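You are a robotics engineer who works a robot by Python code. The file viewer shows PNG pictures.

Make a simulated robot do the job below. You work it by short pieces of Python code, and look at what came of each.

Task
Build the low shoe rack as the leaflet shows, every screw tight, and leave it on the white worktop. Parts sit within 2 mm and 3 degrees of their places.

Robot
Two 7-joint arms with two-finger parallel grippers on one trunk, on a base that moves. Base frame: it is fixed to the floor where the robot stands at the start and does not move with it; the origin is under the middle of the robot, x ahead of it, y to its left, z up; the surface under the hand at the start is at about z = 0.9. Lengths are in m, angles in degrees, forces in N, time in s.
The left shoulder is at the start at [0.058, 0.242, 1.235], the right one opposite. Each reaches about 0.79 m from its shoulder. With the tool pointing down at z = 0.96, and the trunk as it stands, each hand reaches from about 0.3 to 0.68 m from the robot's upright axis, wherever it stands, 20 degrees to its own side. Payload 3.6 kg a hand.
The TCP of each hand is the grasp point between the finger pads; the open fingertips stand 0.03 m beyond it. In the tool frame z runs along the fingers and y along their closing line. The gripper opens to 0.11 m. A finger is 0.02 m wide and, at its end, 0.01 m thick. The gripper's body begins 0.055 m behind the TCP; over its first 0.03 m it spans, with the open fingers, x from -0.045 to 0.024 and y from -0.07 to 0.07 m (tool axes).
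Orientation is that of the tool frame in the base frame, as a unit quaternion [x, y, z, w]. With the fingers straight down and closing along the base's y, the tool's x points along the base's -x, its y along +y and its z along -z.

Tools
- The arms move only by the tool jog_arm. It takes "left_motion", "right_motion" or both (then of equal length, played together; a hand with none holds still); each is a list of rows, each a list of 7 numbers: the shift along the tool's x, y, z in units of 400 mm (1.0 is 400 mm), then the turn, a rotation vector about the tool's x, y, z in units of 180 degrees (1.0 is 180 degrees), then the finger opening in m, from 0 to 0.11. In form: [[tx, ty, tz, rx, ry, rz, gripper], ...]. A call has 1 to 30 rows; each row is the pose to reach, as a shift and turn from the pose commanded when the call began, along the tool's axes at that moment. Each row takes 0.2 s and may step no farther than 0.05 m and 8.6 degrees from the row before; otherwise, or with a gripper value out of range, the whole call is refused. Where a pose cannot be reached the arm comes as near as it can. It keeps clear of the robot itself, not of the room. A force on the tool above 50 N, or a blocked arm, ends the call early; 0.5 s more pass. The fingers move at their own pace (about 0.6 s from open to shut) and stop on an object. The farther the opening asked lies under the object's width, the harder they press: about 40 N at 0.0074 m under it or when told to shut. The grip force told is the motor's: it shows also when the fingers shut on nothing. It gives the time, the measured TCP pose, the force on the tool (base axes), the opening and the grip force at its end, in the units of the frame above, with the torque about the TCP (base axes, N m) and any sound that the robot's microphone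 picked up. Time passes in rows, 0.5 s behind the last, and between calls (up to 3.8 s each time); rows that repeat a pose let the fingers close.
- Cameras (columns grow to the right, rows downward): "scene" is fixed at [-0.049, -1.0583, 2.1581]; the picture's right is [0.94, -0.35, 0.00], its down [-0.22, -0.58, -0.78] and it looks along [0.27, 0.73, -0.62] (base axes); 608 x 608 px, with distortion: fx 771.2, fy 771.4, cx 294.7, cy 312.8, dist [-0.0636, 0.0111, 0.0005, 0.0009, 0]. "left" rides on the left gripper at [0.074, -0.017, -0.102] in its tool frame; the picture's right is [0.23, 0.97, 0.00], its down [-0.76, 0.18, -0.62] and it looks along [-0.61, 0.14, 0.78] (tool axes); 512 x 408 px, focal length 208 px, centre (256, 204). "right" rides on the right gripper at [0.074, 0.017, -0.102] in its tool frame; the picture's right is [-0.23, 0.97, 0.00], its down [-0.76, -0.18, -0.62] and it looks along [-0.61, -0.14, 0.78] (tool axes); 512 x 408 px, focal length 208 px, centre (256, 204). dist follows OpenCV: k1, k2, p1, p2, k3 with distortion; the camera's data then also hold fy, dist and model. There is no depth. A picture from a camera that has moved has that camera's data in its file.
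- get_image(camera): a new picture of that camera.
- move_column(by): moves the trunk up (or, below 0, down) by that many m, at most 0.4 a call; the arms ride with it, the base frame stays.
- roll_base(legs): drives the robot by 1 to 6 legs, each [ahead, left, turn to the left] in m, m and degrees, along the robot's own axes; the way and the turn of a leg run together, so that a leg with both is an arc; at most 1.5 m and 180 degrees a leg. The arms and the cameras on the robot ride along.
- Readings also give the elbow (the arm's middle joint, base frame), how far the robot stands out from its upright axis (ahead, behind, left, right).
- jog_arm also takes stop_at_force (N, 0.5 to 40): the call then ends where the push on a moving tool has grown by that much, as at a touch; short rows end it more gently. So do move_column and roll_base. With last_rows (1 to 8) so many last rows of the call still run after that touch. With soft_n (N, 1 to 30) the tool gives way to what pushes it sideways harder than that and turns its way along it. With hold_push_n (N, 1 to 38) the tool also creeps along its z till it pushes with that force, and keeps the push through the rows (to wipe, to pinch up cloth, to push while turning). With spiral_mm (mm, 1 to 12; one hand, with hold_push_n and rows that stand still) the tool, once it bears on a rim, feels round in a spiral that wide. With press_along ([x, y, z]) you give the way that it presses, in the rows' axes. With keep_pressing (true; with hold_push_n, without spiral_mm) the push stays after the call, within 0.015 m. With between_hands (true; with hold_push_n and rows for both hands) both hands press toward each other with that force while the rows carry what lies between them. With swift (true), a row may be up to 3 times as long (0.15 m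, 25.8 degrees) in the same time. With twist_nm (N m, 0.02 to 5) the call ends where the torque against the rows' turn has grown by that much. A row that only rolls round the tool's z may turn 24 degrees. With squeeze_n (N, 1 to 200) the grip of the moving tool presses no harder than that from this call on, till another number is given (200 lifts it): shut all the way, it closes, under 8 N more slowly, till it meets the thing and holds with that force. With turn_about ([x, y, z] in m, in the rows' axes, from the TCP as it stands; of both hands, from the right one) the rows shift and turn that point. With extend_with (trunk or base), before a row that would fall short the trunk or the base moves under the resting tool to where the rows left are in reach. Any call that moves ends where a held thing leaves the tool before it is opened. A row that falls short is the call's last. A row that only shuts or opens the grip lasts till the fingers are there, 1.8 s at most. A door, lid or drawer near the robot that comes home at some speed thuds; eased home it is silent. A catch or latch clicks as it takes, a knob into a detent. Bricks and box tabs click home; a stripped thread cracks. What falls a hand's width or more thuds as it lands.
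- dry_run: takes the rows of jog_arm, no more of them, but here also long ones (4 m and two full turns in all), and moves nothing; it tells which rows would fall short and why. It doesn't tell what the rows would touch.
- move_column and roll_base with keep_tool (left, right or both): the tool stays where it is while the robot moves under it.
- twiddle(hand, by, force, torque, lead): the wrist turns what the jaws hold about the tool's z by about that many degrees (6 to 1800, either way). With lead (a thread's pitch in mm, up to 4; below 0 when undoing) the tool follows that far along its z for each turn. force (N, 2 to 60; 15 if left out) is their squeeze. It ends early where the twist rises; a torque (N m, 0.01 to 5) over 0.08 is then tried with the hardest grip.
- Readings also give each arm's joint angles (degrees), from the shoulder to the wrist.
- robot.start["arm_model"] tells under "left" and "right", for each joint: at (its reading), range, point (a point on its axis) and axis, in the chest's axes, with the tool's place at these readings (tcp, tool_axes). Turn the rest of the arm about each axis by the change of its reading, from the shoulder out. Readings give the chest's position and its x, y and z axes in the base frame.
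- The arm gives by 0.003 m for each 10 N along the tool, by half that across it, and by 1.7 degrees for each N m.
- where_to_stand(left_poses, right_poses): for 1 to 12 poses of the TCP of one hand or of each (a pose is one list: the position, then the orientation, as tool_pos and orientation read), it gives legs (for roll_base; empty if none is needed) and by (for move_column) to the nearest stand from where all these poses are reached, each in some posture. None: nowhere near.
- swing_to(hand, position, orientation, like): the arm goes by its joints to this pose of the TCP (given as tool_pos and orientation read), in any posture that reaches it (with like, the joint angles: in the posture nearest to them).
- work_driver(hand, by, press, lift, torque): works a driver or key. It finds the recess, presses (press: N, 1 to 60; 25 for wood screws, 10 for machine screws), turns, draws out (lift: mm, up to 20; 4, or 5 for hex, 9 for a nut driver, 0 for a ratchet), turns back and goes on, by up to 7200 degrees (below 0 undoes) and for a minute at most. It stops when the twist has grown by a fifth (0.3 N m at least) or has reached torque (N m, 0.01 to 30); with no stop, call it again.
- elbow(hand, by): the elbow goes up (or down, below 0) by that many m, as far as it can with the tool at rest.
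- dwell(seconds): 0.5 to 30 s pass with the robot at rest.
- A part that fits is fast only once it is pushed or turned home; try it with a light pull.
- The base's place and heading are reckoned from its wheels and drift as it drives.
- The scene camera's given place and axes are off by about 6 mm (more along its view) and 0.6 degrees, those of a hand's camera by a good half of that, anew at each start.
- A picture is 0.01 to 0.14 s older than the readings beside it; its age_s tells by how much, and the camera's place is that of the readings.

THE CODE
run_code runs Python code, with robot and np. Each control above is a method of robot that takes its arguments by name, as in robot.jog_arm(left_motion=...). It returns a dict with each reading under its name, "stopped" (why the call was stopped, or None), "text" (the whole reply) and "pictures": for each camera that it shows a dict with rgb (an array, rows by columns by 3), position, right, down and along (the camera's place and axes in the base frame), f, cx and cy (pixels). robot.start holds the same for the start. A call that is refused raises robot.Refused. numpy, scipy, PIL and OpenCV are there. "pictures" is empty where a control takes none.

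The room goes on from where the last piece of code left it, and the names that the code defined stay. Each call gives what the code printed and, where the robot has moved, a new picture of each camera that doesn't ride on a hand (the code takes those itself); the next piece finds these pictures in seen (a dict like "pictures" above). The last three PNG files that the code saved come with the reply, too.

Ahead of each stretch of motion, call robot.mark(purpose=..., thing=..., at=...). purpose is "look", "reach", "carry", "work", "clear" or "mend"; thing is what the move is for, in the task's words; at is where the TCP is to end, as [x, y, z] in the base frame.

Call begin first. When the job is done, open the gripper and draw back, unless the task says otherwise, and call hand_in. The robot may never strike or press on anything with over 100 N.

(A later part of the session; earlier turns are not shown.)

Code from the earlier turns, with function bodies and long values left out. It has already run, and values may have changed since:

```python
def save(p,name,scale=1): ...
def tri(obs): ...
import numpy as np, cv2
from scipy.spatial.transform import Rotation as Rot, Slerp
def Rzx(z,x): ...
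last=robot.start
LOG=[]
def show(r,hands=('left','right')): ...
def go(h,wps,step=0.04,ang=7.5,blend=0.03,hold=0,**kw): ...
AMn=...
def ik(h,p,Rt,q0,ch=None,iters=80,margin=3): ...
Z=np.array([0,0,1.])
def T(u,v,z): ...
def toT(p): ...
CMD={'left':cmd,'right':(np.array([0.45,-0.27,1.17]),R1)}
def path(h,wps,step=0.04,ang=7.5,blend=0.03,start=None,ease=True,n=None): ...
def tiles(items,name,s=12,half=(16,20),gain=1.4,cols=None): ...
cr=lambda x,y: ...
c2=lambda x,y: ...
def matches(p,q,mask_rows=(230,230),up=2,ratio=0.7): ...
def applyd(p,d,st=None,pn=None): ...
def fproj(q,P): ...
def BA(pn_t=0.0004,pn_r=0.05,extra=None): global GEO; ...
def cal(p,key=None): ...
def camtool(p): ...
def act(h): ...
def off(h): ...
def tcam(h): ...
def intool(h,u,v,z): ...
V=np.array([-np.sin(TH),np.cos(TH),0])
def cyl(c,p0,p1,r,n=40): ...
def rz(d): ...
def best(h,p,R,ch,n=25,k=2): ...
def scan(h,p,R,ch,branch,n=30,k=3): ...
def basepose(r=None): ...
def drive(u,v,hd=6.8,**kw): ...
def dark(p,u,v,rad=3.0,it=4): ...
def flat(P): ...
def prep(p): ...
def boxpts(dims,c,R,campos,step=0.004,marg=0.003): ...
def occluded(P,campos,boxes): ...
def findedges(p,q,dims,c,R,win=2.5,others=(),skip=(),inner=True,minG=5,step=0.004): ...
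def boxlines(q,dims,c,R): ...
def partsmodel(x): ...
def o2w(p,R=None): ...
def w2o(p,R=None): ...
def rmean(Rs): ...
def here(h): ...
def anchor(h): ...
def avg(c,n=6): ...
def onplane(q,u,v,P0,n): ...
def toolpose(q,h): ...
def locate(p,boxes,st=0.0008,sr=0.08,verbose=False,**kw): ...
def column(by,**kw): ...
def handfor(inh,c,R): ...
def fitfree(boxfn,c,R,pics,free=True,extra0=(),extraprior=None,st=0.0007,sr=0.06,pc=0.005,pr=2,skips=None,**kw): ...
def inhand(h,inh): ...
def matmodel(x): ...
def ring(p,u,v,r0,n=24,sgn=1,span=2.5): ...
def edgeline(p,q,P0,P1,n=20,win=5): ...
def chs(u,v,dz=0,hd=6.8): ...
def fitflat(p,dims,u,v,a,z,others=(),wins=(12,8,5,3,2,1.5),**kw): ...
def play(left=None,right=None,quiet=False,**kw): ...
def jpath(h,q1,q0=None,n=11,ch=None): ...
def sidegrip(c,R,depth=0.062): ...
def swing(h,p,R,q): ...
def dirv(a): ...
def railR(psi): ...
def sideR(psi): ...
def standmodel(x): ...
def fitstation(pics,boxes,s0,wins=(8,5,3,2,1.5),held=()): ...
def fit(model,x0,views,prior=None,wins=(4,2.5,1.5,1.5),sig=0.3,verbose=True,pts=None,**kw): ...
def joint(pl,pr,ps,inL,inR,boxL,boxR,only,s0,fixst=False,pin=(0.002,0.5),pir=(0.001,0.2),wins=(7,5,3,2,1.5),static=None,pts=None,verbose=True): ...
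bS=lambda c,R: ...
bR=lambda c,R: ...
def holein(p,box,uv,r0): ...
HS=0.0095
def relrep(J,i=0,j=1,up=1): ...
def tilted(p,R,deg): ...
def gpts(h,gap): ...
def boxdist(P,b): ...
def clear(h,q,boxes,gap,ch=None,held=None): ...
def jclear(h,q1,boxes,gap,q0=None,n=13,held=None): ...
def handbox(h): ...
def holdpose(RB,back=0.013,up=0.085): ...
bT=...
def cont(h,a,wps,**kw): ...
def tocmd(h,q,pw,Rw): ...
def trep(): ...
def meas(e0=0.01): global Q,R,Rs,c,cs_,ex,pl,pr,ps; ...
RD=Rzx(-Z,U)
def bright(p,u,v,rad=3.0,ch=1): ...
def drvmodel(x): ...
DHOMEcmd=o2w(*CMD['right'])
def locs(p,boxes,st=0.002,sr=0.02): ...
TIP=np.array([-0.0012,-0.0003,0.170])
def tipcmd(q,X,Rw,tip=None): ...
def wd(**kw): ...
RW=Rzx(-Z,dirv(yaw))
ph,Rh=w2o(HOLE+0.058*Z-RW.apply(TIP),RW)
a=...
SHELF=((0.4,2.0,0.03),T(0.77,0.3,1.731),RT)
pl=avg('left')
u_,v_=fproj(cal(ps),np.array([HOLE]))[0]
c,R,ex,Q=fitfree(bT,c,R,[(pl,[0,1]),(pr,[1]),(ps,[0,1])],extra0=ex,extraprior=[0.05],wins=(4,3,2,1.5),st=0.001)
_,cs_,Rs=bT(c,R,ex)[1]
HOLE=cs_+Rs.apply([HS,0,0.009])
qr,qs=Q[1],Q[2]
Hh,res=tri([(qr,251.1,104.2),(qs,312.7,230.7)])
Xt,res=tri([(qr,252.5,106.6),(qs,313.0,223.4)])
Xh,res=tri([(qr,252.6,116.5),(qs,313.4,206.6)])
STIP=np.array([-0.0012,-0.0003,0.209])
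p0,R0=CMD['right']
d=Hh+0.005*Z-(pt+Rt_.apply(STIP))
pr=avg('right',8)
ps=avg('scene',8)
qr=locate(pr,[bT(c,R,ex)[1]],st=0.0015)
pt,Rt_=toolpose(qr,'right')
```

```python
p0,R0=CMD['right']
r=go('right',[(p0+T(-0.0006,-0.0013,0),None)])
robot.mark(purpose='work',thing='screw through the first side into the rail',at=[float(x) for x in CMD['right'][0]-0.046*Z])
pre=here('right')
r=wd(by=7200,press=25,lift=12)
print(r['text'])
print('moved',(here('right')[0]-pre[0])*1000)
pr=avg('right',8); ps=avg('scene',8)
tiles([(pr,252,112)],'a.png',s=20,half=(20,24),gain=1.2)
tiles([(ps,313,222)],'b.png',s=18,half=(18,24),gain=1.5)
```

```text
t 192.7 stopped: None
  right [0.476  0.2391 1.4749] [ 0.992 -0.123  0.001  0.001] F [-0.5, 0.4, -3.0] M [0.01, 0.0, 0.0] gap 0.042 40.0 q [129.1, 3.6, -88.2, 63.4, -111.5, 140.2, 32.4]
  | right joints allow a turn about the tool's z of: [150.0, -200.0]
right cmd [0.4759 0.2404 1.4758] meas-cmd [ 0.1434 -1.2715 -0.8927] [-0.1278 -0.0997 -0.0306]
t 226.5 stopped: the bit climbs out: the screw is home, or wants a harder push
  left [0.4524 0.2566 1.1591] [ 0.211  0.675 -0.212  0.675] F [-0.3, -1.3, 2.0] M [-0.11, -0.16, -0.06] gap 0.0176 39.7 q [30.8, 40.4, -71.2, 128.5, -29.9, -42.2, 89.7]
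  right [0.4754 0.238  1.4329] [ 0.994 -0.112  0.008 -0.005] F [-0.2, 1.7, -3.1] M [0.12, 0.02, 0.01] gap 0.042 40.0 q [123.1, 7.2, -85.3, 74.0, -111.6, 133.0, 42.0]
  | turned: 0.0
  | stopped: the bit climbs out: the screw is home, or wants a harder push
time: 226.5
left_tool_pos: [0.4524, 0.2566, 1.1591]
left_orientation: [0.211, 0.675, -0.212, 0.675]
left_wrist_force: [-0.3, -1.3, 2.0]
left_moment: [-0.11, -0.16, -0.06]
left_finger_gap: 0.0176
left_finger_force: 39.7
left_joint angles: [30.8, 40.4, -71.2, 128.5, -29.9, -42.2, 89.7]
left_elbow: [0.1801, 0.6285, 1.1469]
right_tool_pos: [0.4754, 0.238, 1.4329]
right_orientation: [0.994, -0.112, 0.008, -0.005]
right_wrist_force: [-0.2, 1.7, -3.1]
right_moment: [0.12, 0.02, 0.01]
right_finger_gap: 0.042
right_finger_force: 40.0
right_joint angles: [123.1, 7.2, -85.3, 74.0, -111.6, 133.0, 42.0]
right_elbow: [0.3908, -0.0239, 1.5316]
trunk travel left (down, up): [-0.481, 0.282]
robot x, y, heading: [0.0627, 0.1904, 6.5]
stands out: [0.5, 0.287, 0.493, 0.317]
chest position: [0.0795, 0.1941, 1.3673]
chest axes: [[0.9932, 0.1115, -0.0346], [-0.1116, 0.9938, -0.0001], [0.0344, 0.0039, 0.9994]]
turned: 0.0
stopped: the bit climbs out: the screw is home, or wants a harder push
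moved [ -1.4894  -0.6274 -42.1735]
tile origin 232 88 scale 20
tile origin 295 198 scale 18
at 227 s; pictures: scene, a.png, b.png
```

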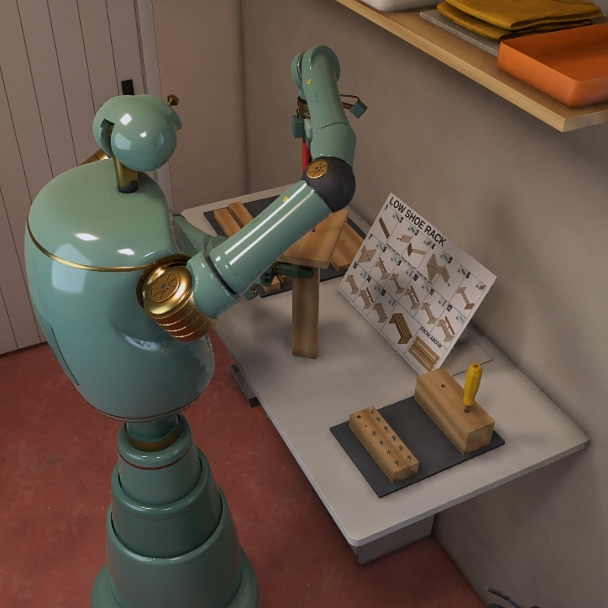

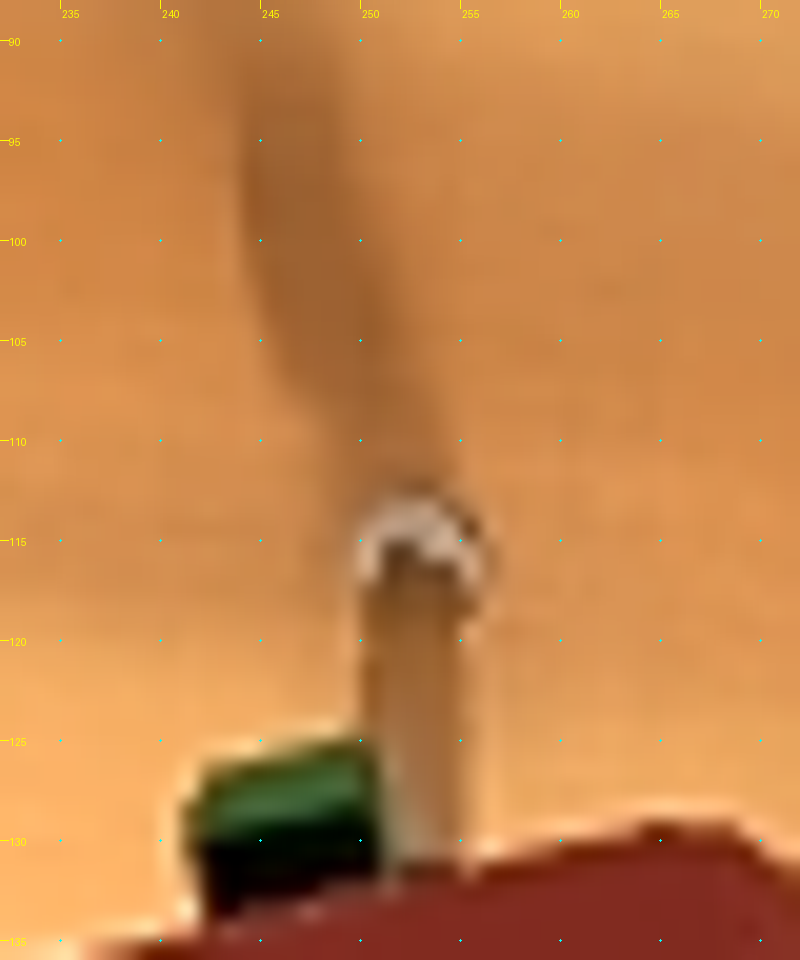

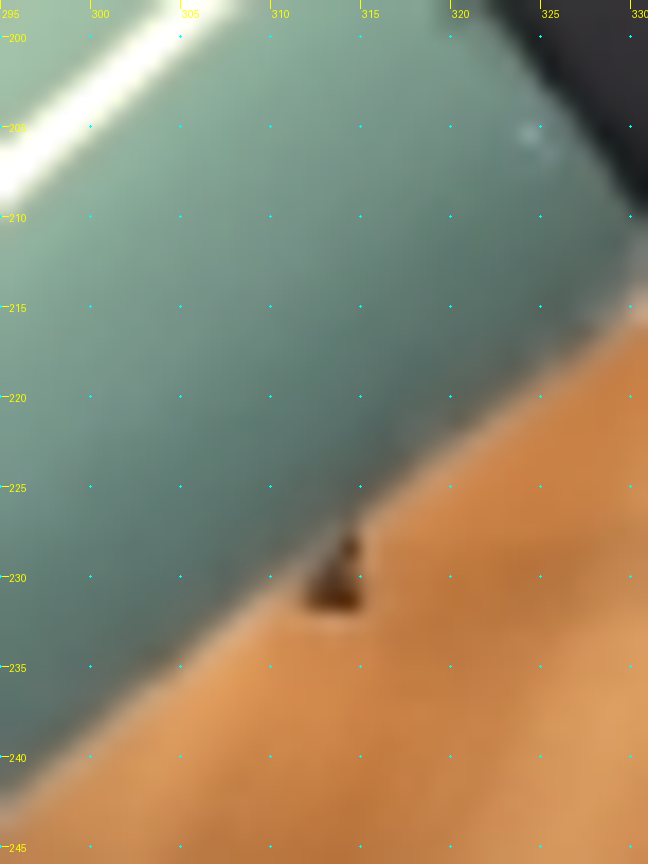

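```python
p0,R0=CMD['right']
pH,RH=w2o(*DHOMEcmd)
Rm=Slerp([0,1],Rot.concatenate([R0,RH]))(0.5)
pm=p0+0.125*dirv(-52)-0.115*Z
a=path('right',[(p0+0.022*Z,None),(p0+0.022*Z+0.075*dirv(-48),Rm),(p0+0.105*dirv(-50)-0.02*Z,Rm),(pm,Rm)],step=0.04,blend=0.015)
held=np.array([[x,y,z] for x,y,z in ((0,0,0.1),(0,0,0.135),(0,0,0.17),(-0.04,0,0.065),(-0.02,0.02,0.05),(-0.02,-0.02,0.05))])
q=last['right_joint angles']
for p_,R_,g in a:
    q,e=ik('right',p_,R_,q); print(np.round(toT(o2w(p_)),3),np.round(q),round(e,4),np.round(clear('right',q,bT(c,R,ex)+[SHELF],0.042,held=held),3))
pw,Rw=o2w(pm,Rm); print('head px',fproj(tcam('right'),Rw.inv().apply(HOLE-pw)[None]))
```

```text
[0.496 0.171 1.449] [ 126.    7.  -86.   71. -111.  135.   39.] 0.0 [0.036 0.018 0.049]
[0.515 0.149 1.455] [ 127.    8.  -90.   68. -111.  136.   28.] 0.0001 [0.045 0.024 0.031]
[0.538 0.124 1.454] [ 127.   10.  -93.   64. -110.  136.   17.] 0.0001 [0.066 0.025 0.019]
[0.553 0.105 1.432] [ 124.   13.  -94.   66. -111.  133.   16.] 0.0 [0.078 0.036 0.035]
[0.562 0.091 1.402] [ 121.   16.  -93.   70. -112.  130.   19.] 0.0 [0.092 0.051 0.064]
[0.566 0.084 1.368] [ 116.   18.  -92.   75. -113.  126.   23.] 0.0 [0.093 0.048 0.098]
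[0.569 0.078 1.333] [ 112.   21.  -92.   79. -115.  122.   26.] 0.0 [0.083 0.032 0.133]
[0.571 0.075 1.318] [ 110.   21.  -92.   80. -115.  120.   28.] 0.0 [0.083 0.034 0.148]
head px [[198.6532 241.974 ]]
at 227 s; pictures: none, as the robot has not moved
```

```python
for d,an,dz in ((0.15,-62,0.10),(0.17,-62,0.11),(0.17,-62,0.14),(0.2,-62,0.14),(0.2,-62,0.17),(0.15,-70,0.13)):
    pm=p0+d*dirv(an)-dz*Z; pw,Rw=o2w(pm,RH); v=Rw.inv().apply(HOLE-pw); cam=tcam('right')
    f=fproj(cam,np.array([v,v-[0,0,0.001]])); print(d,an,dz,f[0],'px/mm',np.linalg.norm(f[1]-f[0]))
```

```text
0.15 -62 0.1 [154.5404 225.519 ] px/mm 0.6826459496313964
0.17 -62 0.11 [141.8669 239.5507] px/mm 0.7408016640023782
0.17 -62 0.14 [130.0246 260.9749] px/mm 0.9062535844110142
0.2 -62 0.14 [116.3517 271.7404] px/mm 0.9132394995252027
0.2 -62 0.17 [101.0318 297.8993] px/mm 1.1286870257981327
0.15 -70 0.13 [125.9916 234.7231] px/mm 0.8772980105267958
at 227 s; pictures: none, as the robot has not moved
```

```python
pm=p0+0.16*dirv(-67)-0.125*Z
a=path('right',[(p0+0.022*Z,None),(p0+0.022*Z+0.075*dirv(-52),Rm),(p0+0.115*dirv(-58)-0.02*Z,RH),(pm,RH)],step=0.04,blend=0.015)
q=last['right_joint angles']; mn=[]
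for p_,R_,g in a:
    q,e=ik('right',p_,R_,q); mn.append(clear('right',q,bT(c,R,ex)+[SHELF],0.042,held=held))
print(np.min(mn,0)); assert np.min(mn)>0.012
robot.mark(purpose='carry',thing='electric driver (back to its stand)',at=[float(x) for x in pH])
r=play(right=a)
pr=avg('right',16); ps=avg('scene',16); pl=avg('left')
c,R,ex,Q=fitfree(bT,c,R,[(pl,[0,1]),(pr,[0,1]),(ps,[0,1])],extra0=ex,extraprior=[0.05],wins=(4,3,2,1.5),st=0.001)
trep(); _,cs_,Rs=bT(c,R,ex)[1]; HOLE=cs_+Rs.apply([HS,0,0.009])
u_,v_=fproj(Q[1],HOLE[None])[0]; print(u_,v_)
save(pr,'r.png',2)
tiles([(pr,u_,v_)],'a.png',s=30,half=(14,14),gain=1.2)
u2,v2=fproj(Q[2],HOLE[None])[0]; print(u2,v2)
tiles([(ps,u2,v2)],'b.png',s=30,half=(10,10),gain=1.5)
```

```text
[0.0371 0.0191 0.0216]
t 228.7 stopped: None
  right [0.5551 0.0989 1.305 ] [ 0.998  0.059 -0.004  0.003] F [-0.7, 0.0, -3.2] M [-0.01, 0.0, 0.02] gap 0.042 39.8 q [111.5, 30.2, -94.9, 88.3, -113.1, 118.2, 17.8]
  | right joints allow a turn about the tool's z of: [180.0, -190.0]
right cmd [0.554  0.0998 1.3078] meas-cmd [ 1.1085 -0.8687 -2.8159] [-0.1672  0.23   -0.351 ]
  view 0 box 0 e4:16:-0.07 e5:7:+1.04 e7:21:+0.06
  view 0 box 1 e0:9:-0.00 e2:10:-0.06 e6:11:-0.20
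  view 1 box 0 e1:14:+0.17 e5:41:-0.53 e6:68:+0.24 e7:60:+0.18 e10:4:-0.02
  view 1 box 1 e3:16:-0.01 e5:14:+0.05 e6:34:+0.03 e7:35:-0.15 e11:1:-0.04
  view 2 box 0 e1:15:-0.03 e5:40:-0.21 e10:4:-0.06
  view 2 box 1 e1:2:-1.10 e3:32:-0.02 e5:43:-0.05 e6:16:+0.15 e11:1:+0.90
 shift(uvz) [1.3618 0.1781 0.3195] rot [ 0.0742 -0.0258 -0.1645] extra [-0.0117] sd [0.75 0.72 0.71] [0.06 0.06 0.18]
   pn [-0.49 -0.55 -0.84] [ 0.026  0.005 -0.012]
   pn [0.53 0.69 0.74] [-0.005 -0.015 -0.   ]
   pn [-0.38 -0.61  0.35] [ 0.     0.004 -0.001]
axis [-0.1551  0.0395] psi -41.28354378814085 twist [-0.6693] [0.4851 0.1845 1.072 ]
by left [0.4848 0.1854 1.0724] [-0.2084 -0.0398] -41.00415211031318
126.84350767256387 242.84553878946326
tile origin 112 228 scale 30
313.34208032124405 231.14670168851978
tile origin 303 221 scale 30
at 229 s; pictures: scene, r.png, a.png, b.png
```

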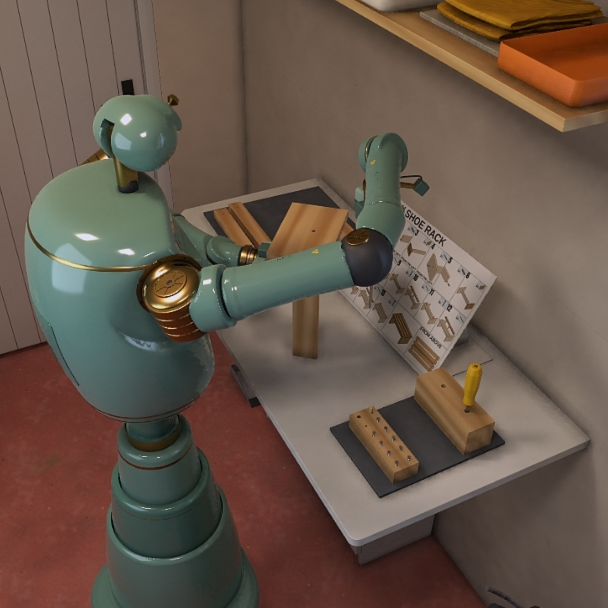

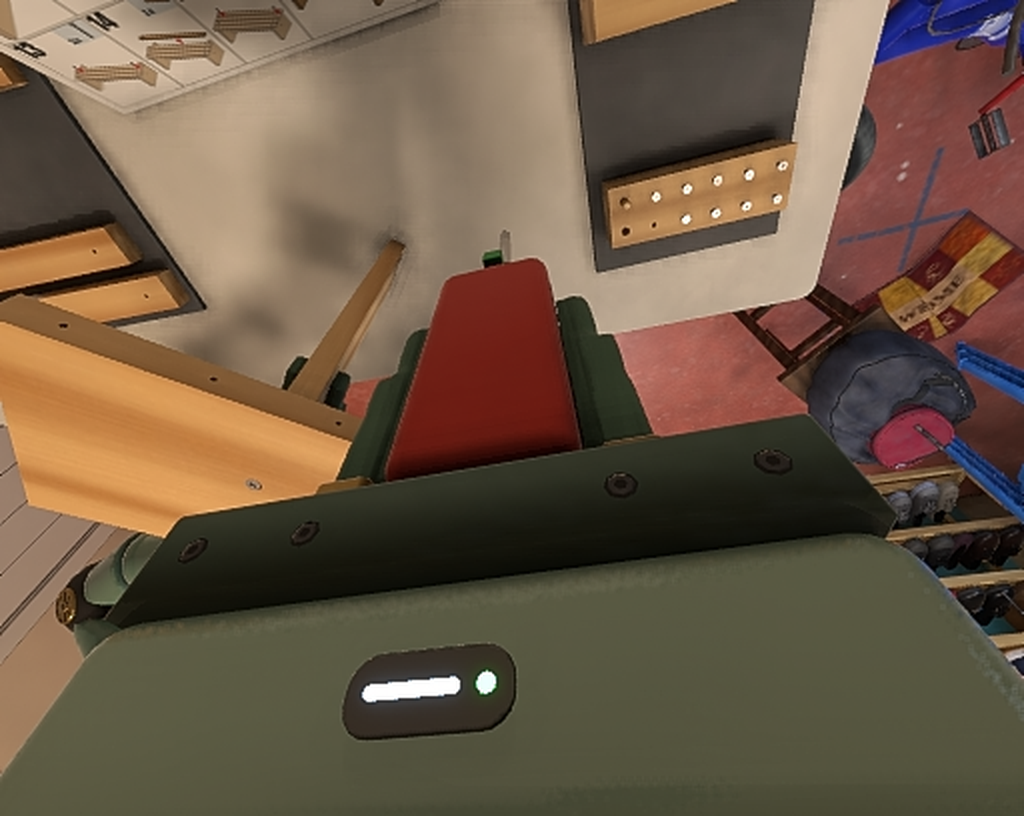

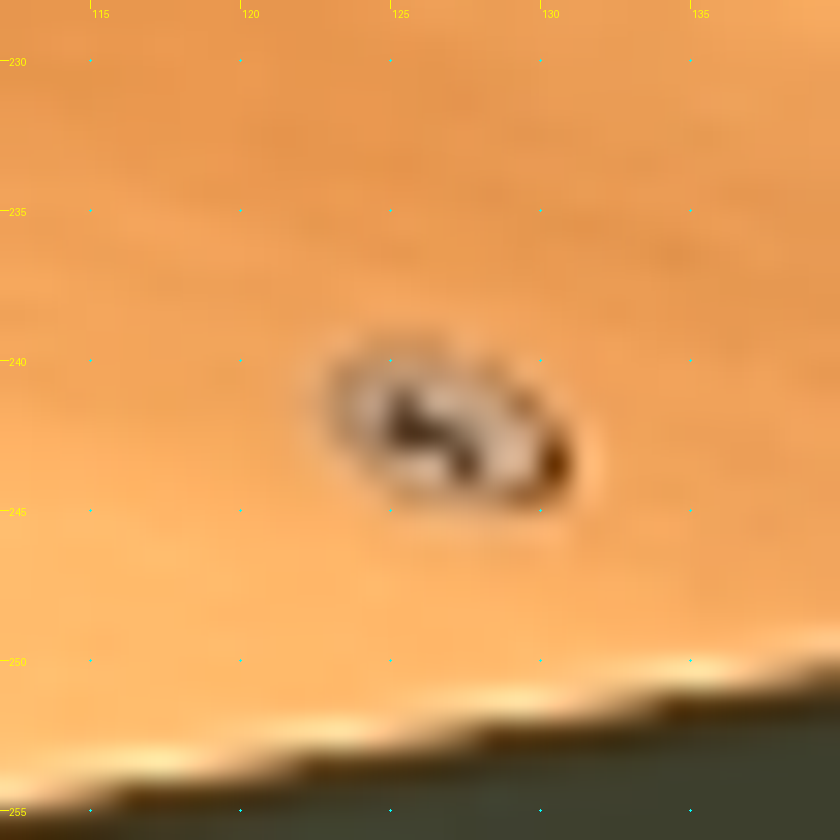

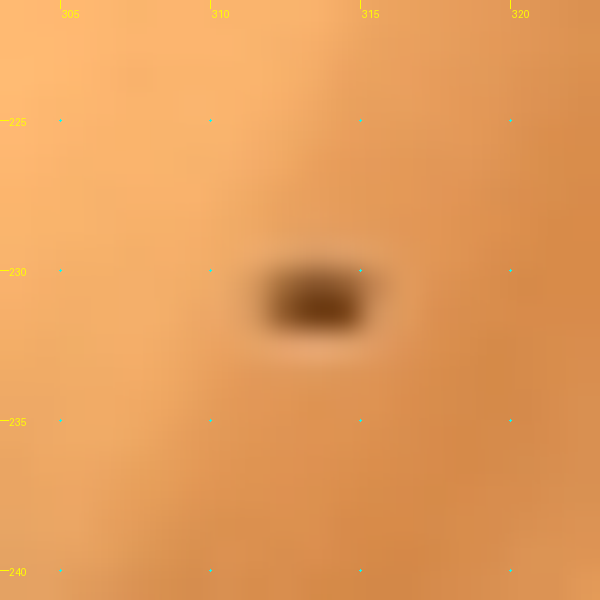

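```python
for u_,v_ in ((32,163),(107,190),(169.5,211.5)):
    d=dark(pr,u_,v_,2.5); print('pilot',Rs.inv().apply(onplane(Q[1],*d,cs_+Rs.apply([0.065,0,0]),Rs.apply([1,0,0]))-cs_))
TPOSE=(c,R,ex)
SH=T(0.6665,-0.1215,0.981)
pg,Rg=w2o(SH+0.014*Z-RD.apply(TIP),RD)
a=path('right',[(pg+0.03*Z+0.01*V,Rg),(pg,Rg)],step=0.04,blend=0.02)
r=play(right=a)
pr=avg('right',8); ps=avg('scene',8)
tiles([(pr,252,112)],'a.png',s=20,half=(20,24),gain=1.2)
tiles([(ps,443,378)],'b.png',s=18,half=(18,24),gain=1.5)
```

```text
pilot [ 0.065   0.084  -0.0001]
pilot [0.065  0.0281 0.0001]
pilot [ 0.065  -0.0278  0.0001]
t 230.8 stopped: None
  right [ 0.6823 -0.0332  1.1636] [ 0.998  0.059 -0.001  0.   ] F [0.3, -1.2, -1.9] M [0.02, -0.02, 0.01] gap 0.042 39.6 q [95.6, 31.8, -101.0, 56.3, -113.9, 101.6, -8.0]
  | right joints allow a turn about the tool's z of: [190.0, -160.0]
right cmd [ 0.6822 -0.0341  1.165 ] meas-cmd [ 0.0814  0.8632 -1.4   ] [-0.0068  0.1144 -0.0037]
tile origin 232 88 scale 20
tile origin 425 354 scale 18
at 231 s; pictures: scene, a.png, b.png
```

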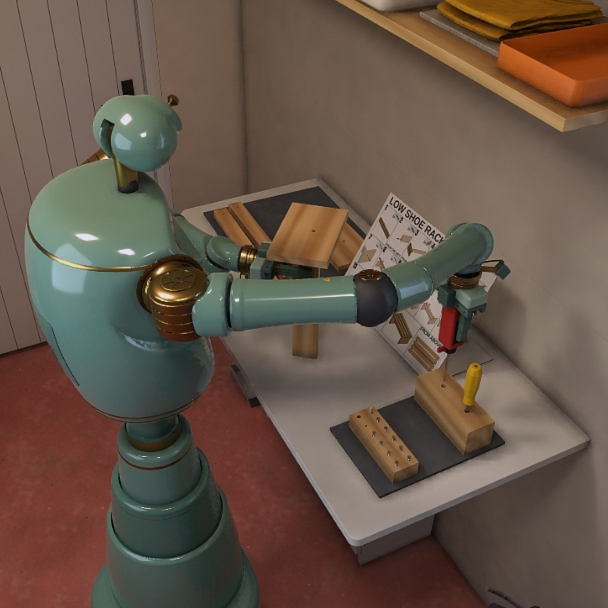

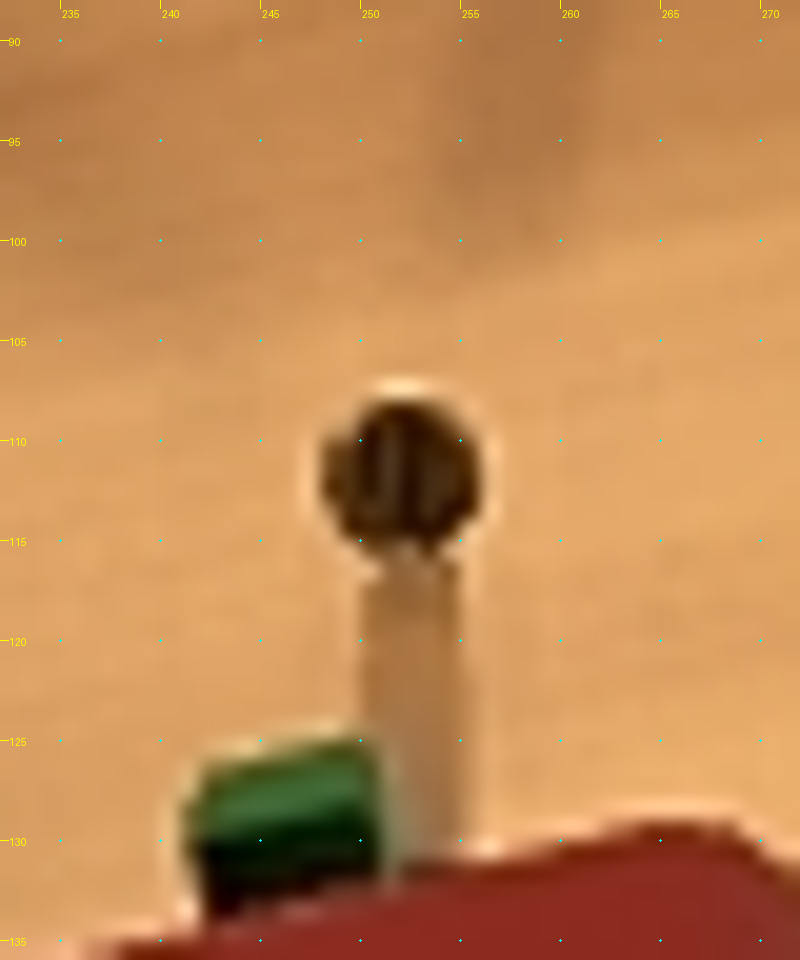

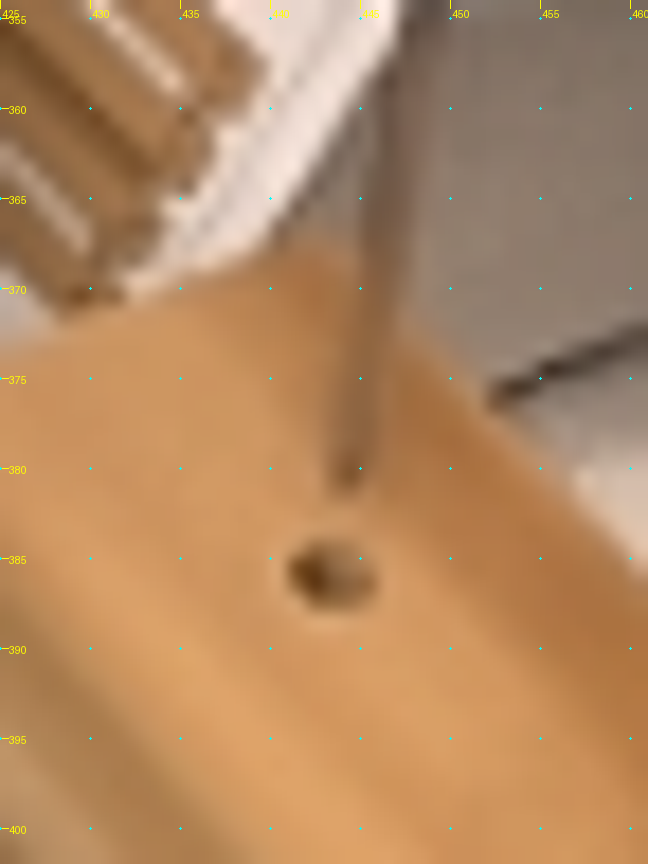

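```python
hv=intool('right',252.0,112.0,0.183); print(hv*1000)
p0,R0=CMD['right']; d=R0.apply(np.r_[hv[:2]-TIP[:2],0])
r=go('right',[(p0+d-0.012*Z,None),(p0+d-0.073*Z,None)],step=0.03)
p0,R0=CMD['right']
r=go('right',[(p0-0.013*Z,None)],step=0.004,stop_at_force=3)
DHOME2=CMD['right']
```

```text
[ -0.5659  -0.6389 183.    ]
t 232.0 stopped: None
  right [ 0.6815 -0.0339  1.0904] [ 0.998  0.059  0.002 -0.003] F [1.2, 2.0, -3.3] M [0.22, -0.12, -0.04] gap 0.042 39.9 q [87.3, 30.6, -99.5, 53.4, -113.7, 92.9, -5.5]
  | right joints allow a turn about the tool's z of: [190.0, -160.0]
right cmd [ 0.6828 -0.0337  1.092 ] meas-cmd [-1.3083 -0.2481 -1.6   ] [ 0.3568 -0.2085 -0.0037]
  CMD re-estimated
t 233.3 stopped: stopped in row 4 (right hand): the force on the tool changed by as much as was asked; the commanded pose now lies on the row's line, as far along as the tool got
  right [ 0.6823 -0.033   1.0853] [ 0.998  0.06  -0.001 -0.001] F [0.4, 0.5, -3.2] M [0.11, 0.03, -0.03] gap 0.042 40.1 q [86.7, 29.9, -99.6, 52.2, -113.7, 92.6, -5.8]
  | right joints allow a turn about the tool's z of: [190.0, -160.0]
  | stopped in row 4 (right hand): the force on the tool changed by as much as was asked; the commanded pose now lies on the row's line, as far along as the tool got
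right cmd [ 0.6823 -0.0337  1.0863] meas-cmd [ 0.0286  0.6941 -0.9521] [0.1076 0.1212 0.1107]
at 233 s; pictures: scene
```

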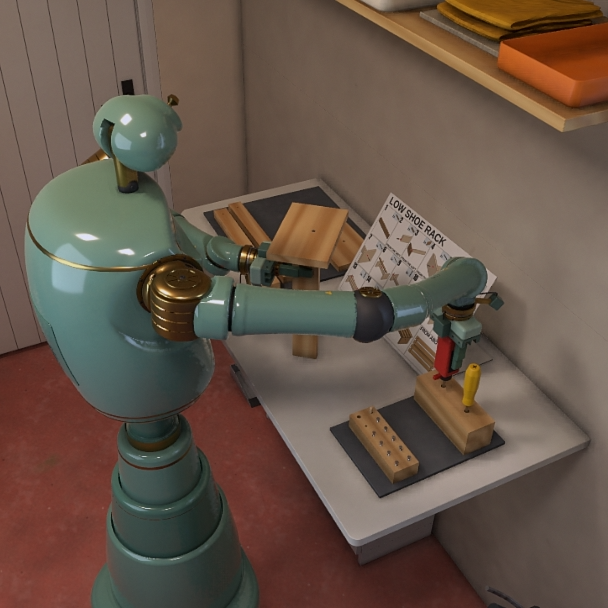

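```python
prev=None
for r_ in LOG:
    if 'left_tool_pos' not in r_: continue
    if not 20<r_['time']<134: continue
    s=''
    for h in ('left','right'):
        p_=np.array(r_[h+'_tool_pos']); R_=Rot.from_quat(r_[h+'_orientation'])
        s+=' | %s z%s x%s g%.3f q%s'%(np.round(toT(p_),3),np.round(toT(R_.apply([0,0,1])),2),np.round(toT(R_.apply([1,0,0])),1),r_[h+'_finger_gap'],np.round(r_[h+'_joint angles']).astype(int))
    print(r_['time'],np.round(toT(np.r_[r_['robot x, y, heading'][:2],0])[:2],2),round(r_['chest position'][2],2),s)
```

```text
] 1.38  | [0.452 0.845 1.385] z[ 0. -0. -1.] x[-0.9  0.3 -0. ] g0.006 q[ 137   22 -104  105  163 -102   86] | [0.458 0.743 1.073] z[ 0.  1. -0.] x[0. 0. 1.] g0.060 q[  23   41  -56   99  -51   50 -118]
39.2 [0.11 0.78] 1.38  | [0.442 0.762 1.304] z[ 0. -0. -1.] x[-0.9  0.3 -0. ] g0.006 q[ 128    8 -105  103  150  -89   91] | [0.457 0.743 1.073] z[-0.  1.  0.] x[ 0. -0.  1.] g0.060 q[  23   40  -55   98  -51   50 -118]
40.5 [0.11 0.78] 1.38  | [0.443 0.769 1.296] z[ 0. -0. -1.] x[-0.9  0.3 -0. ] g0.006 q[ 128    9 -106  105  149  -88   91] | [0.457 0.743 1.073] z[-0.  1.  0.] x[ 0. -0.  1.] g0.060 q[  23   40  -55   98  -51   50 -118]
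40.9 [0.11 0.78] 1.38  | [0.442 0.768 1.296] z[ 0. -0. -1.] x[-0.9  0.3 -0. ] g0.006 q[ 128    9 -106  105  149  -88   91] | [0.457 0.743 1.073] z[-0.  1.  0.] x[ 0. -0.  1.] g0.060 q[  23   40  -55   98  -51   50 -118]
58.0 [0.11 0.78] 1.38  | [0.442 0.767 1.288] z[ 0.01  0.   -1.  ] x[-0.9  0.3 -0. ] g0.006 q[ 127    8 -106  105  147  -86   92] | [0.457 0.743 1.073] z[-0.    1.    0.01] x[ 0. -0.  1.] g0.060 q[  23   40  -55   98  -51   51 -119]
60.2 [0.11 0.78] 1.38  | [0.443 0.768 1.286] z[ 0.  0. -1.] x[-0.9  0.3 -0. ] g0.006 q[ 127    8 -106  105  147  -86   92] | [0.457 0.744 1.073] z[-0.    1.    0.01] x[ 0. -0.  1.] g0.060 q[  23   40  -55   98  -51   51 -119]
62.8 [0.11 0.78] 1.37  | [0.441 0.768 1.273] z[ 0. -0. -1.] x[-0.9  0.3 -0. ] g0.006 q[ 125    8 -107  106  144  -85   92] | [0.457 0.744 1.073] z[-0.    1.    0.01] x[ 0. -0.  1.] g0.060 q[  23   40  -55   98  -51   51 -119]
65.3 [0.11 0.78] 1.38  | [0.441 0.768 1.295] z[-0.  0. -1.] x[-0.9  0.3  0. ] g0.024 q[ 128    8 -106  105  149  -87   91] | [0.457 0.744 1.073] z[-0.    1.    0.01] x[ 0. -0.  1.] g0.060 q[  23   40  -55   98  -51   51 -119]
66.2 [0.11 0.78] 1.38  | [0.444 0.767 1.292] z[-0.  0. -1.] x[-0.9  0.3  0. ] g0.000 q[ 127    8 -106  105  148  -87   91] | [0.457 0.744 1.073] z[-0.    1.    0.01] x[ 0. -0.  1.] g0.060 q[  23   40  -55   98  -51   51 -119]
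69.2 [0.11 0.78] 1.38  | [0.443 0.767 1.289] z[ 0.01 -0.   -1.  ] x[-0.9  0.3 -0. ] g0.000 q[ 127    8 -106  105  147  -86   91] | [0.457 0.743 1.073] z[-0.    1.    0.01] x[ 0. -0.  1.] g0.060 q[  23   40  -55   98  -51   51 -119]
70.7 [0.11 0.78] 1.38  | [0.443 0.767 1.286] z[ 0.01 -0.   -1.  ] x[-0.9  0.3 -0. ] g0.000 q[ 126    8 -106  105  146  -86   92] | [0.456 0.743 1.073] z[-0.    1.    0.01] x[-0. -0.  1.] g0.060 q[  23   40  -55   98  -51   51 -119]
71.8 [0.11 0.78] 1.38  | [0.441 0.768 1.284] z[ 0.01 -0.   -1.  ] x[-0.9  0.3 -0. ] g0.000 q[ 126    8 -107  105  146  -86   91] | [0.458 0.743 1.073] z[-0.    1.    0.01] x[ 0. -0.  1.] g0.060 q[  23   40  -55   98  -51   51 -119]
72.9 [0.11 0.78] 1.38  | [0.441 0.769 1.284] z[ 0.01 -0.   -1.  ] x[-0.9  0.3 -0. ] g0.000 q[ 126    8 -107  105  146  -86   91] | [0.458 0.743 1.073] z[-0.01  1.    0.01] x[ 0. -0.  1.] g0.060 q[  23   40  -55   98  -51   51 -119]
74.8 [0.11 0.78] 1.38  | [0.443 0.767 1.297] z[ 0.    0.01 -1.  ] x[-0.9  0.3 -0. ] g0.040 q[ 128    8 -106  104  149  -88   91] | [0.458 0.744 1.073] z[-0.01  1.    0.01] x[ 0. -0.  1.] g0.060 q[  23   40  -55   98  -51   51 -119]
78.1 [0.11 0.78] 1.38  | [0.659 0.871 1.298] z[ 0.63 -0.22 -0.75] x[-0.7  0.3 -0.7] g0.040 q[ 113   31 -106  102   89  -66   78] | [0.473 0.589 1.125] z[-0.  1. -0.] x[0. 0. 1.] g0.060 q[  20   60  -44   99  -44   72 -127]
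82.0 [0.11 0.78] 1.16  | [0.661 0.87  1.077] z[ 0.63 -0.22 -0.75] x[-0.7  0.3 -0.7] g0.040 q[109  36 -89 114  87 -85  88] | [0.473 0.589 1.126] z[-0.  1. -0.] x[0. 0. 1.] g0.060 q[  32   87  -27  129  -19   57 -107]
84.2 [0.11 0.78] 1.16  | [0.796 0.736 0.963] z[ 0.63 -0.23 -0.74] x[-0.7  0.3 -0.7] g0.040 q[ 94   1 -90  60  72 -66  66] | [0.473 0.588 1.125] z[-0.  1. -0.] x[0. 0. 1.] g0.060 q[  32   87  -27  129  -19   57 -107]
86.8 [0.11 0.78] 1.16  | [0.764 0.779 0.955] z[ 0.64 -0.24 -0.73] x[-0.7  0.3 -0.7] g0.039 q[ 92  13 -90  79  68 -69  75] | [0.473 0.589 1.125] z[-0.  1. -0.] x[0. 0. 1.] g0.060 q[  32   87  -27  129  -19   57 -107]
89.8 [0.11 0.78] 1.16  | [0.683 0.885 0.956] z[ 0.65 -0.21 -0.73] x[-0.7  0.2 -0.7] g0.040 q[ 91  37 -90 111  65 -77  87] | [0.473 0.589 1.125] z[-0.01  1.   -0.  ] x[0. 0. 1.] g0.060 q[  32   87  -27  129  -19   57 -107]
92.5 [0.11 0.78] 1.16  | [0.664 0.948 1.068] z[ 0.64 -0.21 -0.74] x[-0.7  0.2 -0.7] g0.070 q[103  49 -83 118  87 -84  79] | [0.473 0.589 1.125] z[-0.  1. -0.] x[0. 0. 1.] g0.060 q[  32   87  -27  129  -19   57 -107]
96.0 [0.11 0.78] 1.16  | [0.625 1.108 0.914] z[ 0.29 -0.96 -0.  ] x[1.  0.3 0. ] g0.070 q[ 45  61 -52  72 -35  82 -44] | [0.472 0.59  1.124] z[-0.  1. -0.] x[0. 0. 1.] g0.060 q[  32   87  -26  129  -19   57 -107]
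98.2 [0.11 0.78] 1.16  | [0.683 1.004 0.918] z[-0.05 -1.   -0.  ] x[ 1.  -0.1 -0. ] g0.085 q[ 66  35 -64  43 -57 108 -51] | [0.472 0.59  1.124] z[-0.    1.   -0.01] x[0. 0. 1.] g0.060 q[  32   87  -26  129  -19   57 -107]
100.6 [0.11 0.78] 1.16  | [0.682 1.006 0.918] z[-0.05 -1.   -0.01] x[ 1.  -0.1 -0. ] g0.018 q[ 66  35 -64  43 -57 108 -51] | [0.473 0.59  1.124] z[-0.  1. -0.] x[0. 0. 1.] g0.060 q[  32   87  -26  129  -19   57 -107]
102.4 [0.11 0.78] 1.16  | [0.654 1.004 0.993] z[-0.05 -1.   -0.  ] x[ 1. -0.  0.] g0.018 q[ 64  48 -58  69 -50  93 -33] | [0.473 0.59  1.124] z[-0.  1. -0.] x[0. 0. 1.] g0.060 q[  32   87  -26  129  -19   57 -107]
106.1 [0.11 0.78] 1.37  | [0.654 1.003 1.201] z[-0.05 -1.   -0.  ] x[ 1. -0.  0.] g0.018 q[ 62  36 -57  47 -61 107 -40] | [0.472 0.589 1.125] z[-0.01  1.   -0.  ] x[0. 0. 1.] g0.060 q[  21   61  -44  101  -43   70 -126]
110.6 [0.08 0.18] 1.37  | [0.636 0.392 1.203] z[-0.07 -1.   -0.  ] x[ 1.  -0.1  0. ] g0.018 q[ 62  36 -57  47 -61 107 -40] | [ 0.446 -0.02   1.124] z[ 0.02  1.   -0.  ] x[0. 0. 1.] g0.060 q[  21   62  -44  101  -43   70 -126]
114.0 [0.08 0.18] 1.37  | [0.528 0.266 1.281] z[-0.67 -0.74  0.  ] x[ 0.7 -0.7  0. ] g0.018 q[ 70  27 -64  64 -67 124 -38] | [0.474 0.178 1.078] z[0.66 0.75 0.  ] x[ 0. -0.  1.] g0.060 q[  11   30  -54  113  -44  -10 -106]
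115.2 [0.08 0.18] 1.37  | [0.528 0.266 1.281] z[-0.67 -0.74  0.  ] x[ 0.7 -0.7  0. ] g0.018 q[ 70  27 -64  64 -67 124 -38] | [0.474 0.178 1.073] z[0.66 0.75 0.01] x[-0. -0.  1.] g0.060 q[   9   29  -52  112  -46   -8 -106]
116.2 [0.08 0.18] 1.37  | [0.528 0.267 1.264] z[-0.67 -0.74  0.  ] x[ 0.7 -0.7  0. ] g0.018 q[ 69  26 -65  63 -68 125 -41] | [0.474 0.179 1.073] z[0.67 0.75 0.01] x[-0. -0.  1.] g0.060 q[   9   29  -52  112  -46   -8 -106]
118.8 [0.08 0.18] 1.37  | [0.527 0.267 1.255] z[-0.67 -0.74  0.01] x[ 0.7 -0.7  0. ] g0.018 q[ 68  26 -66  62 -68 126 -43] | [0.475 0.179 1.073] z[0.67 0.74 0.  ] x[-0. -0.  1.] g0.060 q[   9   29  -52  112  -46   -8 -106]
121.0 [0.08 0.18] 1.37  | [0.527 0.268 1.254] z[-0.68 -0.74  0.01] x[ 0.7 -0.7  0. ] g0.018 q[ 68  26 -66  61 -69 126 -44] | [0.474 0.179 1.073] z[0.67 0.74 0.01] x[-0. -0.  1.] g0.060 q[   9   29  -52  112  -46   -8 -106]
122.3 [0.08 0.18] 1.37  | [0.527 0.266 1.253] z[-0.67 -0.74  0.  ] x[ 0.7 -0.7  0. ] g0.018 q[ 68  26 -66  63 -68 125 -42] | [0.474 0.179 1.073] z[0.67 0.74 0.01] x[-0. -0.  1.] g0.060 q[   9   29  -52  112  -47   -8 -106]
125.0 [0.08 0.18] 1.37  | [0.477 0.366 1.212] z[-0.35 -0.94 -0.  ] x[ 0.9 -0.3 -0. ] g0.050 q[ 48  54 -54  91 -53  97 -32] | [0.474 0.178 1.073] z[0.67 0.75 0.01] x[-0. -0.  1.] g0.060 q[   9   29  -52  112  -47   -8 -106]
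128.6 [0.08 0.18] 1.37  | [0.48  0.329 1.167] z[ 0.62 -0.79  0.  ] x[-0. -0. -1.] g0.050 q[ 25  67 -58 128 -97 -14 157] | [0.474 0.179 1.073] z[0.67 0.74 0.01] x[-0. -0.  1.] g0.060 q[   9   29  -52  112  -46   -8 -106]
130.5 [0.08 0.18] 1.37  | [0.45  0.232 1.155] z[ 0.74 -0.67  0.  ] x[ 0.  0. -1.] g0.044 q[ 26  48 -71 134 -37 -41  94] | [0.474 0.179 1.073] z[0.67 0.75 0.01] x[-0. -0.  1.] g0.060 q[   9   29  -52  112  -46   -8 -106]
132.6 [0.08 0.18] 1.37  | [0.481 0.207 1.16 ] z[ 0.75 -0.66  0.01] x[-0. -0. -1.] g0.018 q[ 30  42 -70 129 -32 -41  92] | [0.474 0.179 1.073] z[0.66 0.75 0.01] x[-0. -0.  1.] g0.060 q[   9   29  -52  112  -46   -8 -106]
at 233 s; pictures: none, as the robot has not moved
```

```python
print(AMn['left']['rg'].T)
def sc(h,P,Rw,ch,lab):
    print(lab,'+',scan(h,P,Rw,ch,1,n=12,k=1),'   -',scan(h,P,Rw,ch,-1,n=12,k=1))
ch=None
for psi_ in (-41,-20,0):
    t_=dirv(psi_); sc('left',*w2o(T(0.485,0.185,1.005)-0.013*t_,Rzx(t_,Z)),None,'A %d'%psi_)
for (bu,bv,dz) in ((0.10,0.22,0.13),(0.10,0.22,0.05)):
    ch=chs(bu,bv,dz); print('base',bu,bv,dz)
    C=T(0.475,0.185,0)
    for psi_ in (-41,-20,0,20,45):
        t_=dirv(psi_); n_=dirv(psi_+90); sc('left',C+1.275*Z+0.073*n_-0.0165*t_,Rzx(-n_,t_),ch,' B %d'%psi_)
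    for a_ in (49,70,90,120,135,150):
        sc('right',C+1.17*Z-0.013*dirv(a_),Rzx(dirv(a_),Z),ch,' C %d'%a_)
    for psi_ in (45,60,90):
        t_=dirv(psi_)
        sc('left',C+1.091*Z+0.013*t_,Rzx(-t_,Z),ch,' D up %d'%psi_); sc('left',C+1.091*Z+0.013*t_,Rzx(-t_,-Z),ch,' D dn %d'%psi_)
    sc('left',C+0.975*Z,Rzx(-Z,-V),ch,' E -V'); sc('left',C+0.975*Z,Rzx(-Z,V),ch,' E +V')
```

```text
[[ -66.  -23. -147.    2. -164. -164. -172.]
 [ 170.  147.  147.  144.  164.  164.  172.]]
A -41 + 6 [ -2  20 -41 100  23   8 166] el[0.12 0.51 1.07]    - 44 [  9  28 -57 100 -98 -21 -49] el[0.17 0.55 1.08]
A -20 + 18 [-17  -4 -26  99  26  10 138] el[0.05 0.39 1.07]    - 41 [  40   24 -105   99  -37  -89  -43] el[0.3  0.52 1.13]
A 0 + 15 [-13  -8 -36  92  55  43  89] el[0.06 0.37 1.06]    - 36 [  28   14  -92   92  -31 -105  -45] el[0.26 0.47 1.09]
base 0.1 0.22 0.13
 B -41 + 50 [ 76  28 -80  74 -46 103 -34] el[0.41 0.58 1.29]    - 11 [  84   28  -94   74 -152 -101 -158] el[0.42 0.58 1.32]
 B -20 + 42 [ 76  45 -85 101 -26  63 -22] el[0.37 0.66 1.3 ]    - 17 [  32    1   -5  101  146 -124  -96] el[0.31 0.47 1.11]
 B 0 + 20 [  18    1   -3  123 -125  106   16] el[0.25 0.46 1.08]    - 20 [  18    2   -4  123  122 -103  -98] el[0.25 0.47 1.08]
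 B 20 + NONE    - NONE
 B 45 + NONE    - NONE
 C 49 + 5 [ -16  -18   -3  134 -144   74  -83] el[0.07 0.07 1.07]    - 10 [ 38  51 -78 134 -37 -35 -80] el[ 0.27 -0.25  1.19]
 C 70 + 20 [ 23  48 -50 124 -72  16 -69] el[ 0.23 -0.24  1.16]    - 20 [  69   55 -105  124  -97  -23  -12] el[ 0.32 -0.26  1.28]
 C 90 + 34 [  54   51  -80  110  -22   37 -119] el[ 0.31 -0.25  1.24]    - 26 [  84   48 -118  110 -137  -42   44] el[ 0.36 -0.24  1.32]
 C 120 + 54 [  48   32  -58   84  -65   94 -117] el[ 0.34 -0.16  1.18]    - 15 [  84   34 -115   84 -148  -83   82] el[ 0.4  -0.17  1.32]
 C 135 + 38 [  57   24  -66   69  -71  117 -133] el[ 0.38 -0.12  1.21]    - 18 [  82   24 -111   70 -145 -107   97] el[ 0.42 -0.13  1.3 ]
 C 150 + 13 [  67   14  -80   53  -83  143 -159] el[ 0.42 -0.07  1.24]    - 27 [  79   14 -108   53 -135 -136  116] el[ 0.43 -0.07  1.29]
 D up 45 + 25 [  49    5  -53   47  -99  128 -146] el[0.37 0.46 1.16]    - 23 [  73    7 -116   47 -141 -111   92] el[0.42 0.47 1.25]
 D dn 45 + 28 [ 50   5 -56  47 -95 126  34] el[0.38 0.47 1.17]    - 25 [  74    6 -122   47 -135 -111  -90] el[0.43 0.47 1.26]
 D up 60 + 41 [  47   19  -64   68  -68   92 -127] el[0.36 0.54 1.16]    - 21 [  76   18 -120   68 -143  -83   74] el[0.42 0.53 1.27]
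 D dn 60 + 44 [ 55  21 -80  68 -51  86  47] el[0.38 0.55 1.19]    - 21 [  76   18 -120   68 -143  -83 -106] el[0.42 0.53 1.27]
 D up 90 + 47 [  27   29  -53   96  -66   49 -103] el[0.27 0.59 1.12]    - 29 [  73   32 -118   96 -127  -43   31] el[0.39 0.61 1.26]
 D dn 90 + 47 [ 49  36 -84  96 -18  35  49] el[0.33 0.62 1.18]    - 30 [ 10   8 -21  96 119 -81 -55] el[0.21 0.49 1.06]
 E -V + 15 [  64    5  -93   85 -148   99  -38] el[0.41 0.46 1.22]    - NONE
 E +V + 14 [  63    5  -92   85 -149  100  141] el[0.41 0.46 1.21]    - 14 [  28   -9  -46   85   67 -139   13] el[0.29 0.39 1.1 ]
base 0.1 0.22 0.05
 B -41 + 54 [ 92  31 -88  82 -32  96 -29] el[0.43 0.6  1.27]    - 10 [  92   31  -87   82 -154  -96 -150] el[0.43 0.6  1.27]
 B -20 + 36 [ 48  22 -24 108 -84  89  20] el[0.37 0.57 1.09]    - 18 [  43    5   -9  108  145 -112  -90] el[0.36 0.49 1.06]
 B 0 + 14 [ 42  36 -28 129 -89  57  46] el[0.33 0.63 1.09]    - 14 [ 33  11  -9 129 120 -91 -86] el[0.32 0.51 1.03]
 B 20 + NONE    - NONE
 B 45 + NONE    - NONE
 C 49 + NONE    - NONE
 C 70 + 8 [  39   55  -55  136 -115   13  -11] el[ 0.28 -0.26  1.13]    - 8 [ 72  60 -92 136 -64 -11 -44] el[ 0.32 -0.28  1.21]
 C 90 + 22 [  92   55 -110  121   17   32 -141] el[ 0.35 -0.26  1.27]    - 15 [  90   55 -108  121 -149  -31   58] el[ 0.35 -0.26  1.26]
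 C 120 + 47 [  54   35  -53   96  -61   87 -103] el[ 0.36 -0.18  1.12]    - 8 [  90   41 -105   96 -155  -76   92] el[ 0.4  -0.2   1.26]
 C 135 + 51 [  62   28  -61   83  -65  109 -117] el[ 0.4  -0.15  1.14]    - 13 [  88   32 -102   83 -151  -99  105] el[ 0.43 -0.16  1.25]
 C 150 + 31 [  70   20  -70   70  -73  132 -136] el[ 0.43 -0.1   1.17]    - 22 [  86   22  -99   70 -142 -125  120] el[ 0.45 -0.11  1.24]
 D up 45 + 39 [  60   17  -68   70  -68  106 -126] el[0.41 0.52 1.12]    - 14 [  83   17 -109   70 -150  -96   94] el[0.45 0.53 1.21]
 D dn 45 + 40 [ 62  17 -71  70 -65 104  53] el[0.41 0.53 1.13]    - 24 [  89   15 -120   70 -139  -97  -92] el[0.45 0.52 1.24]
 D up 60 + 47 [  51   24  -61   86  -65   83 -111] el[0.37 0.57 1.09]    - 12 [  85   26 -112   86 -151  -72   79] el[0.43 0.57 1.22]
 D dn 60 + 48 [ 54  26 -65  86 -60  81  68] el[0.38 0.57 1.1 ]    - 22 [  90   24 -121   86 -142  -73 -107] el[0.44 0.56 1.25]
 D up 90 + 32 [ 25  26 -39 111 -89  55 -78] el[0.27 0.58 1.02]    - 28 [  79   40 -109  111 -135  -29   35] el[0.39 0.64 1.21]
 D dn 90 + 32 [ 32  32 -50 111 -76  43 100] el[0.29 0.61 1.05]    - 32 [ 17  14 -25 111 114 -73 -41] el[0.24 0.52 0.99]
 E -V + 22 [  77    7  -93   96 -141  105  -33] el[0.45 0.47 1.19]    - 18 [  94    4 -112   96  110  -81 -153] el[0.46 0.45 1.27]
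 E +V + 12 [  70    7  -86   96 -151  114  140] el[0.44 0.47 1.16]    - 11 [  47    0  -60   96  104 -152   45] el[0.37 0.44 1.07]
at 233 s; pictures: none, as the robot has not moved
```

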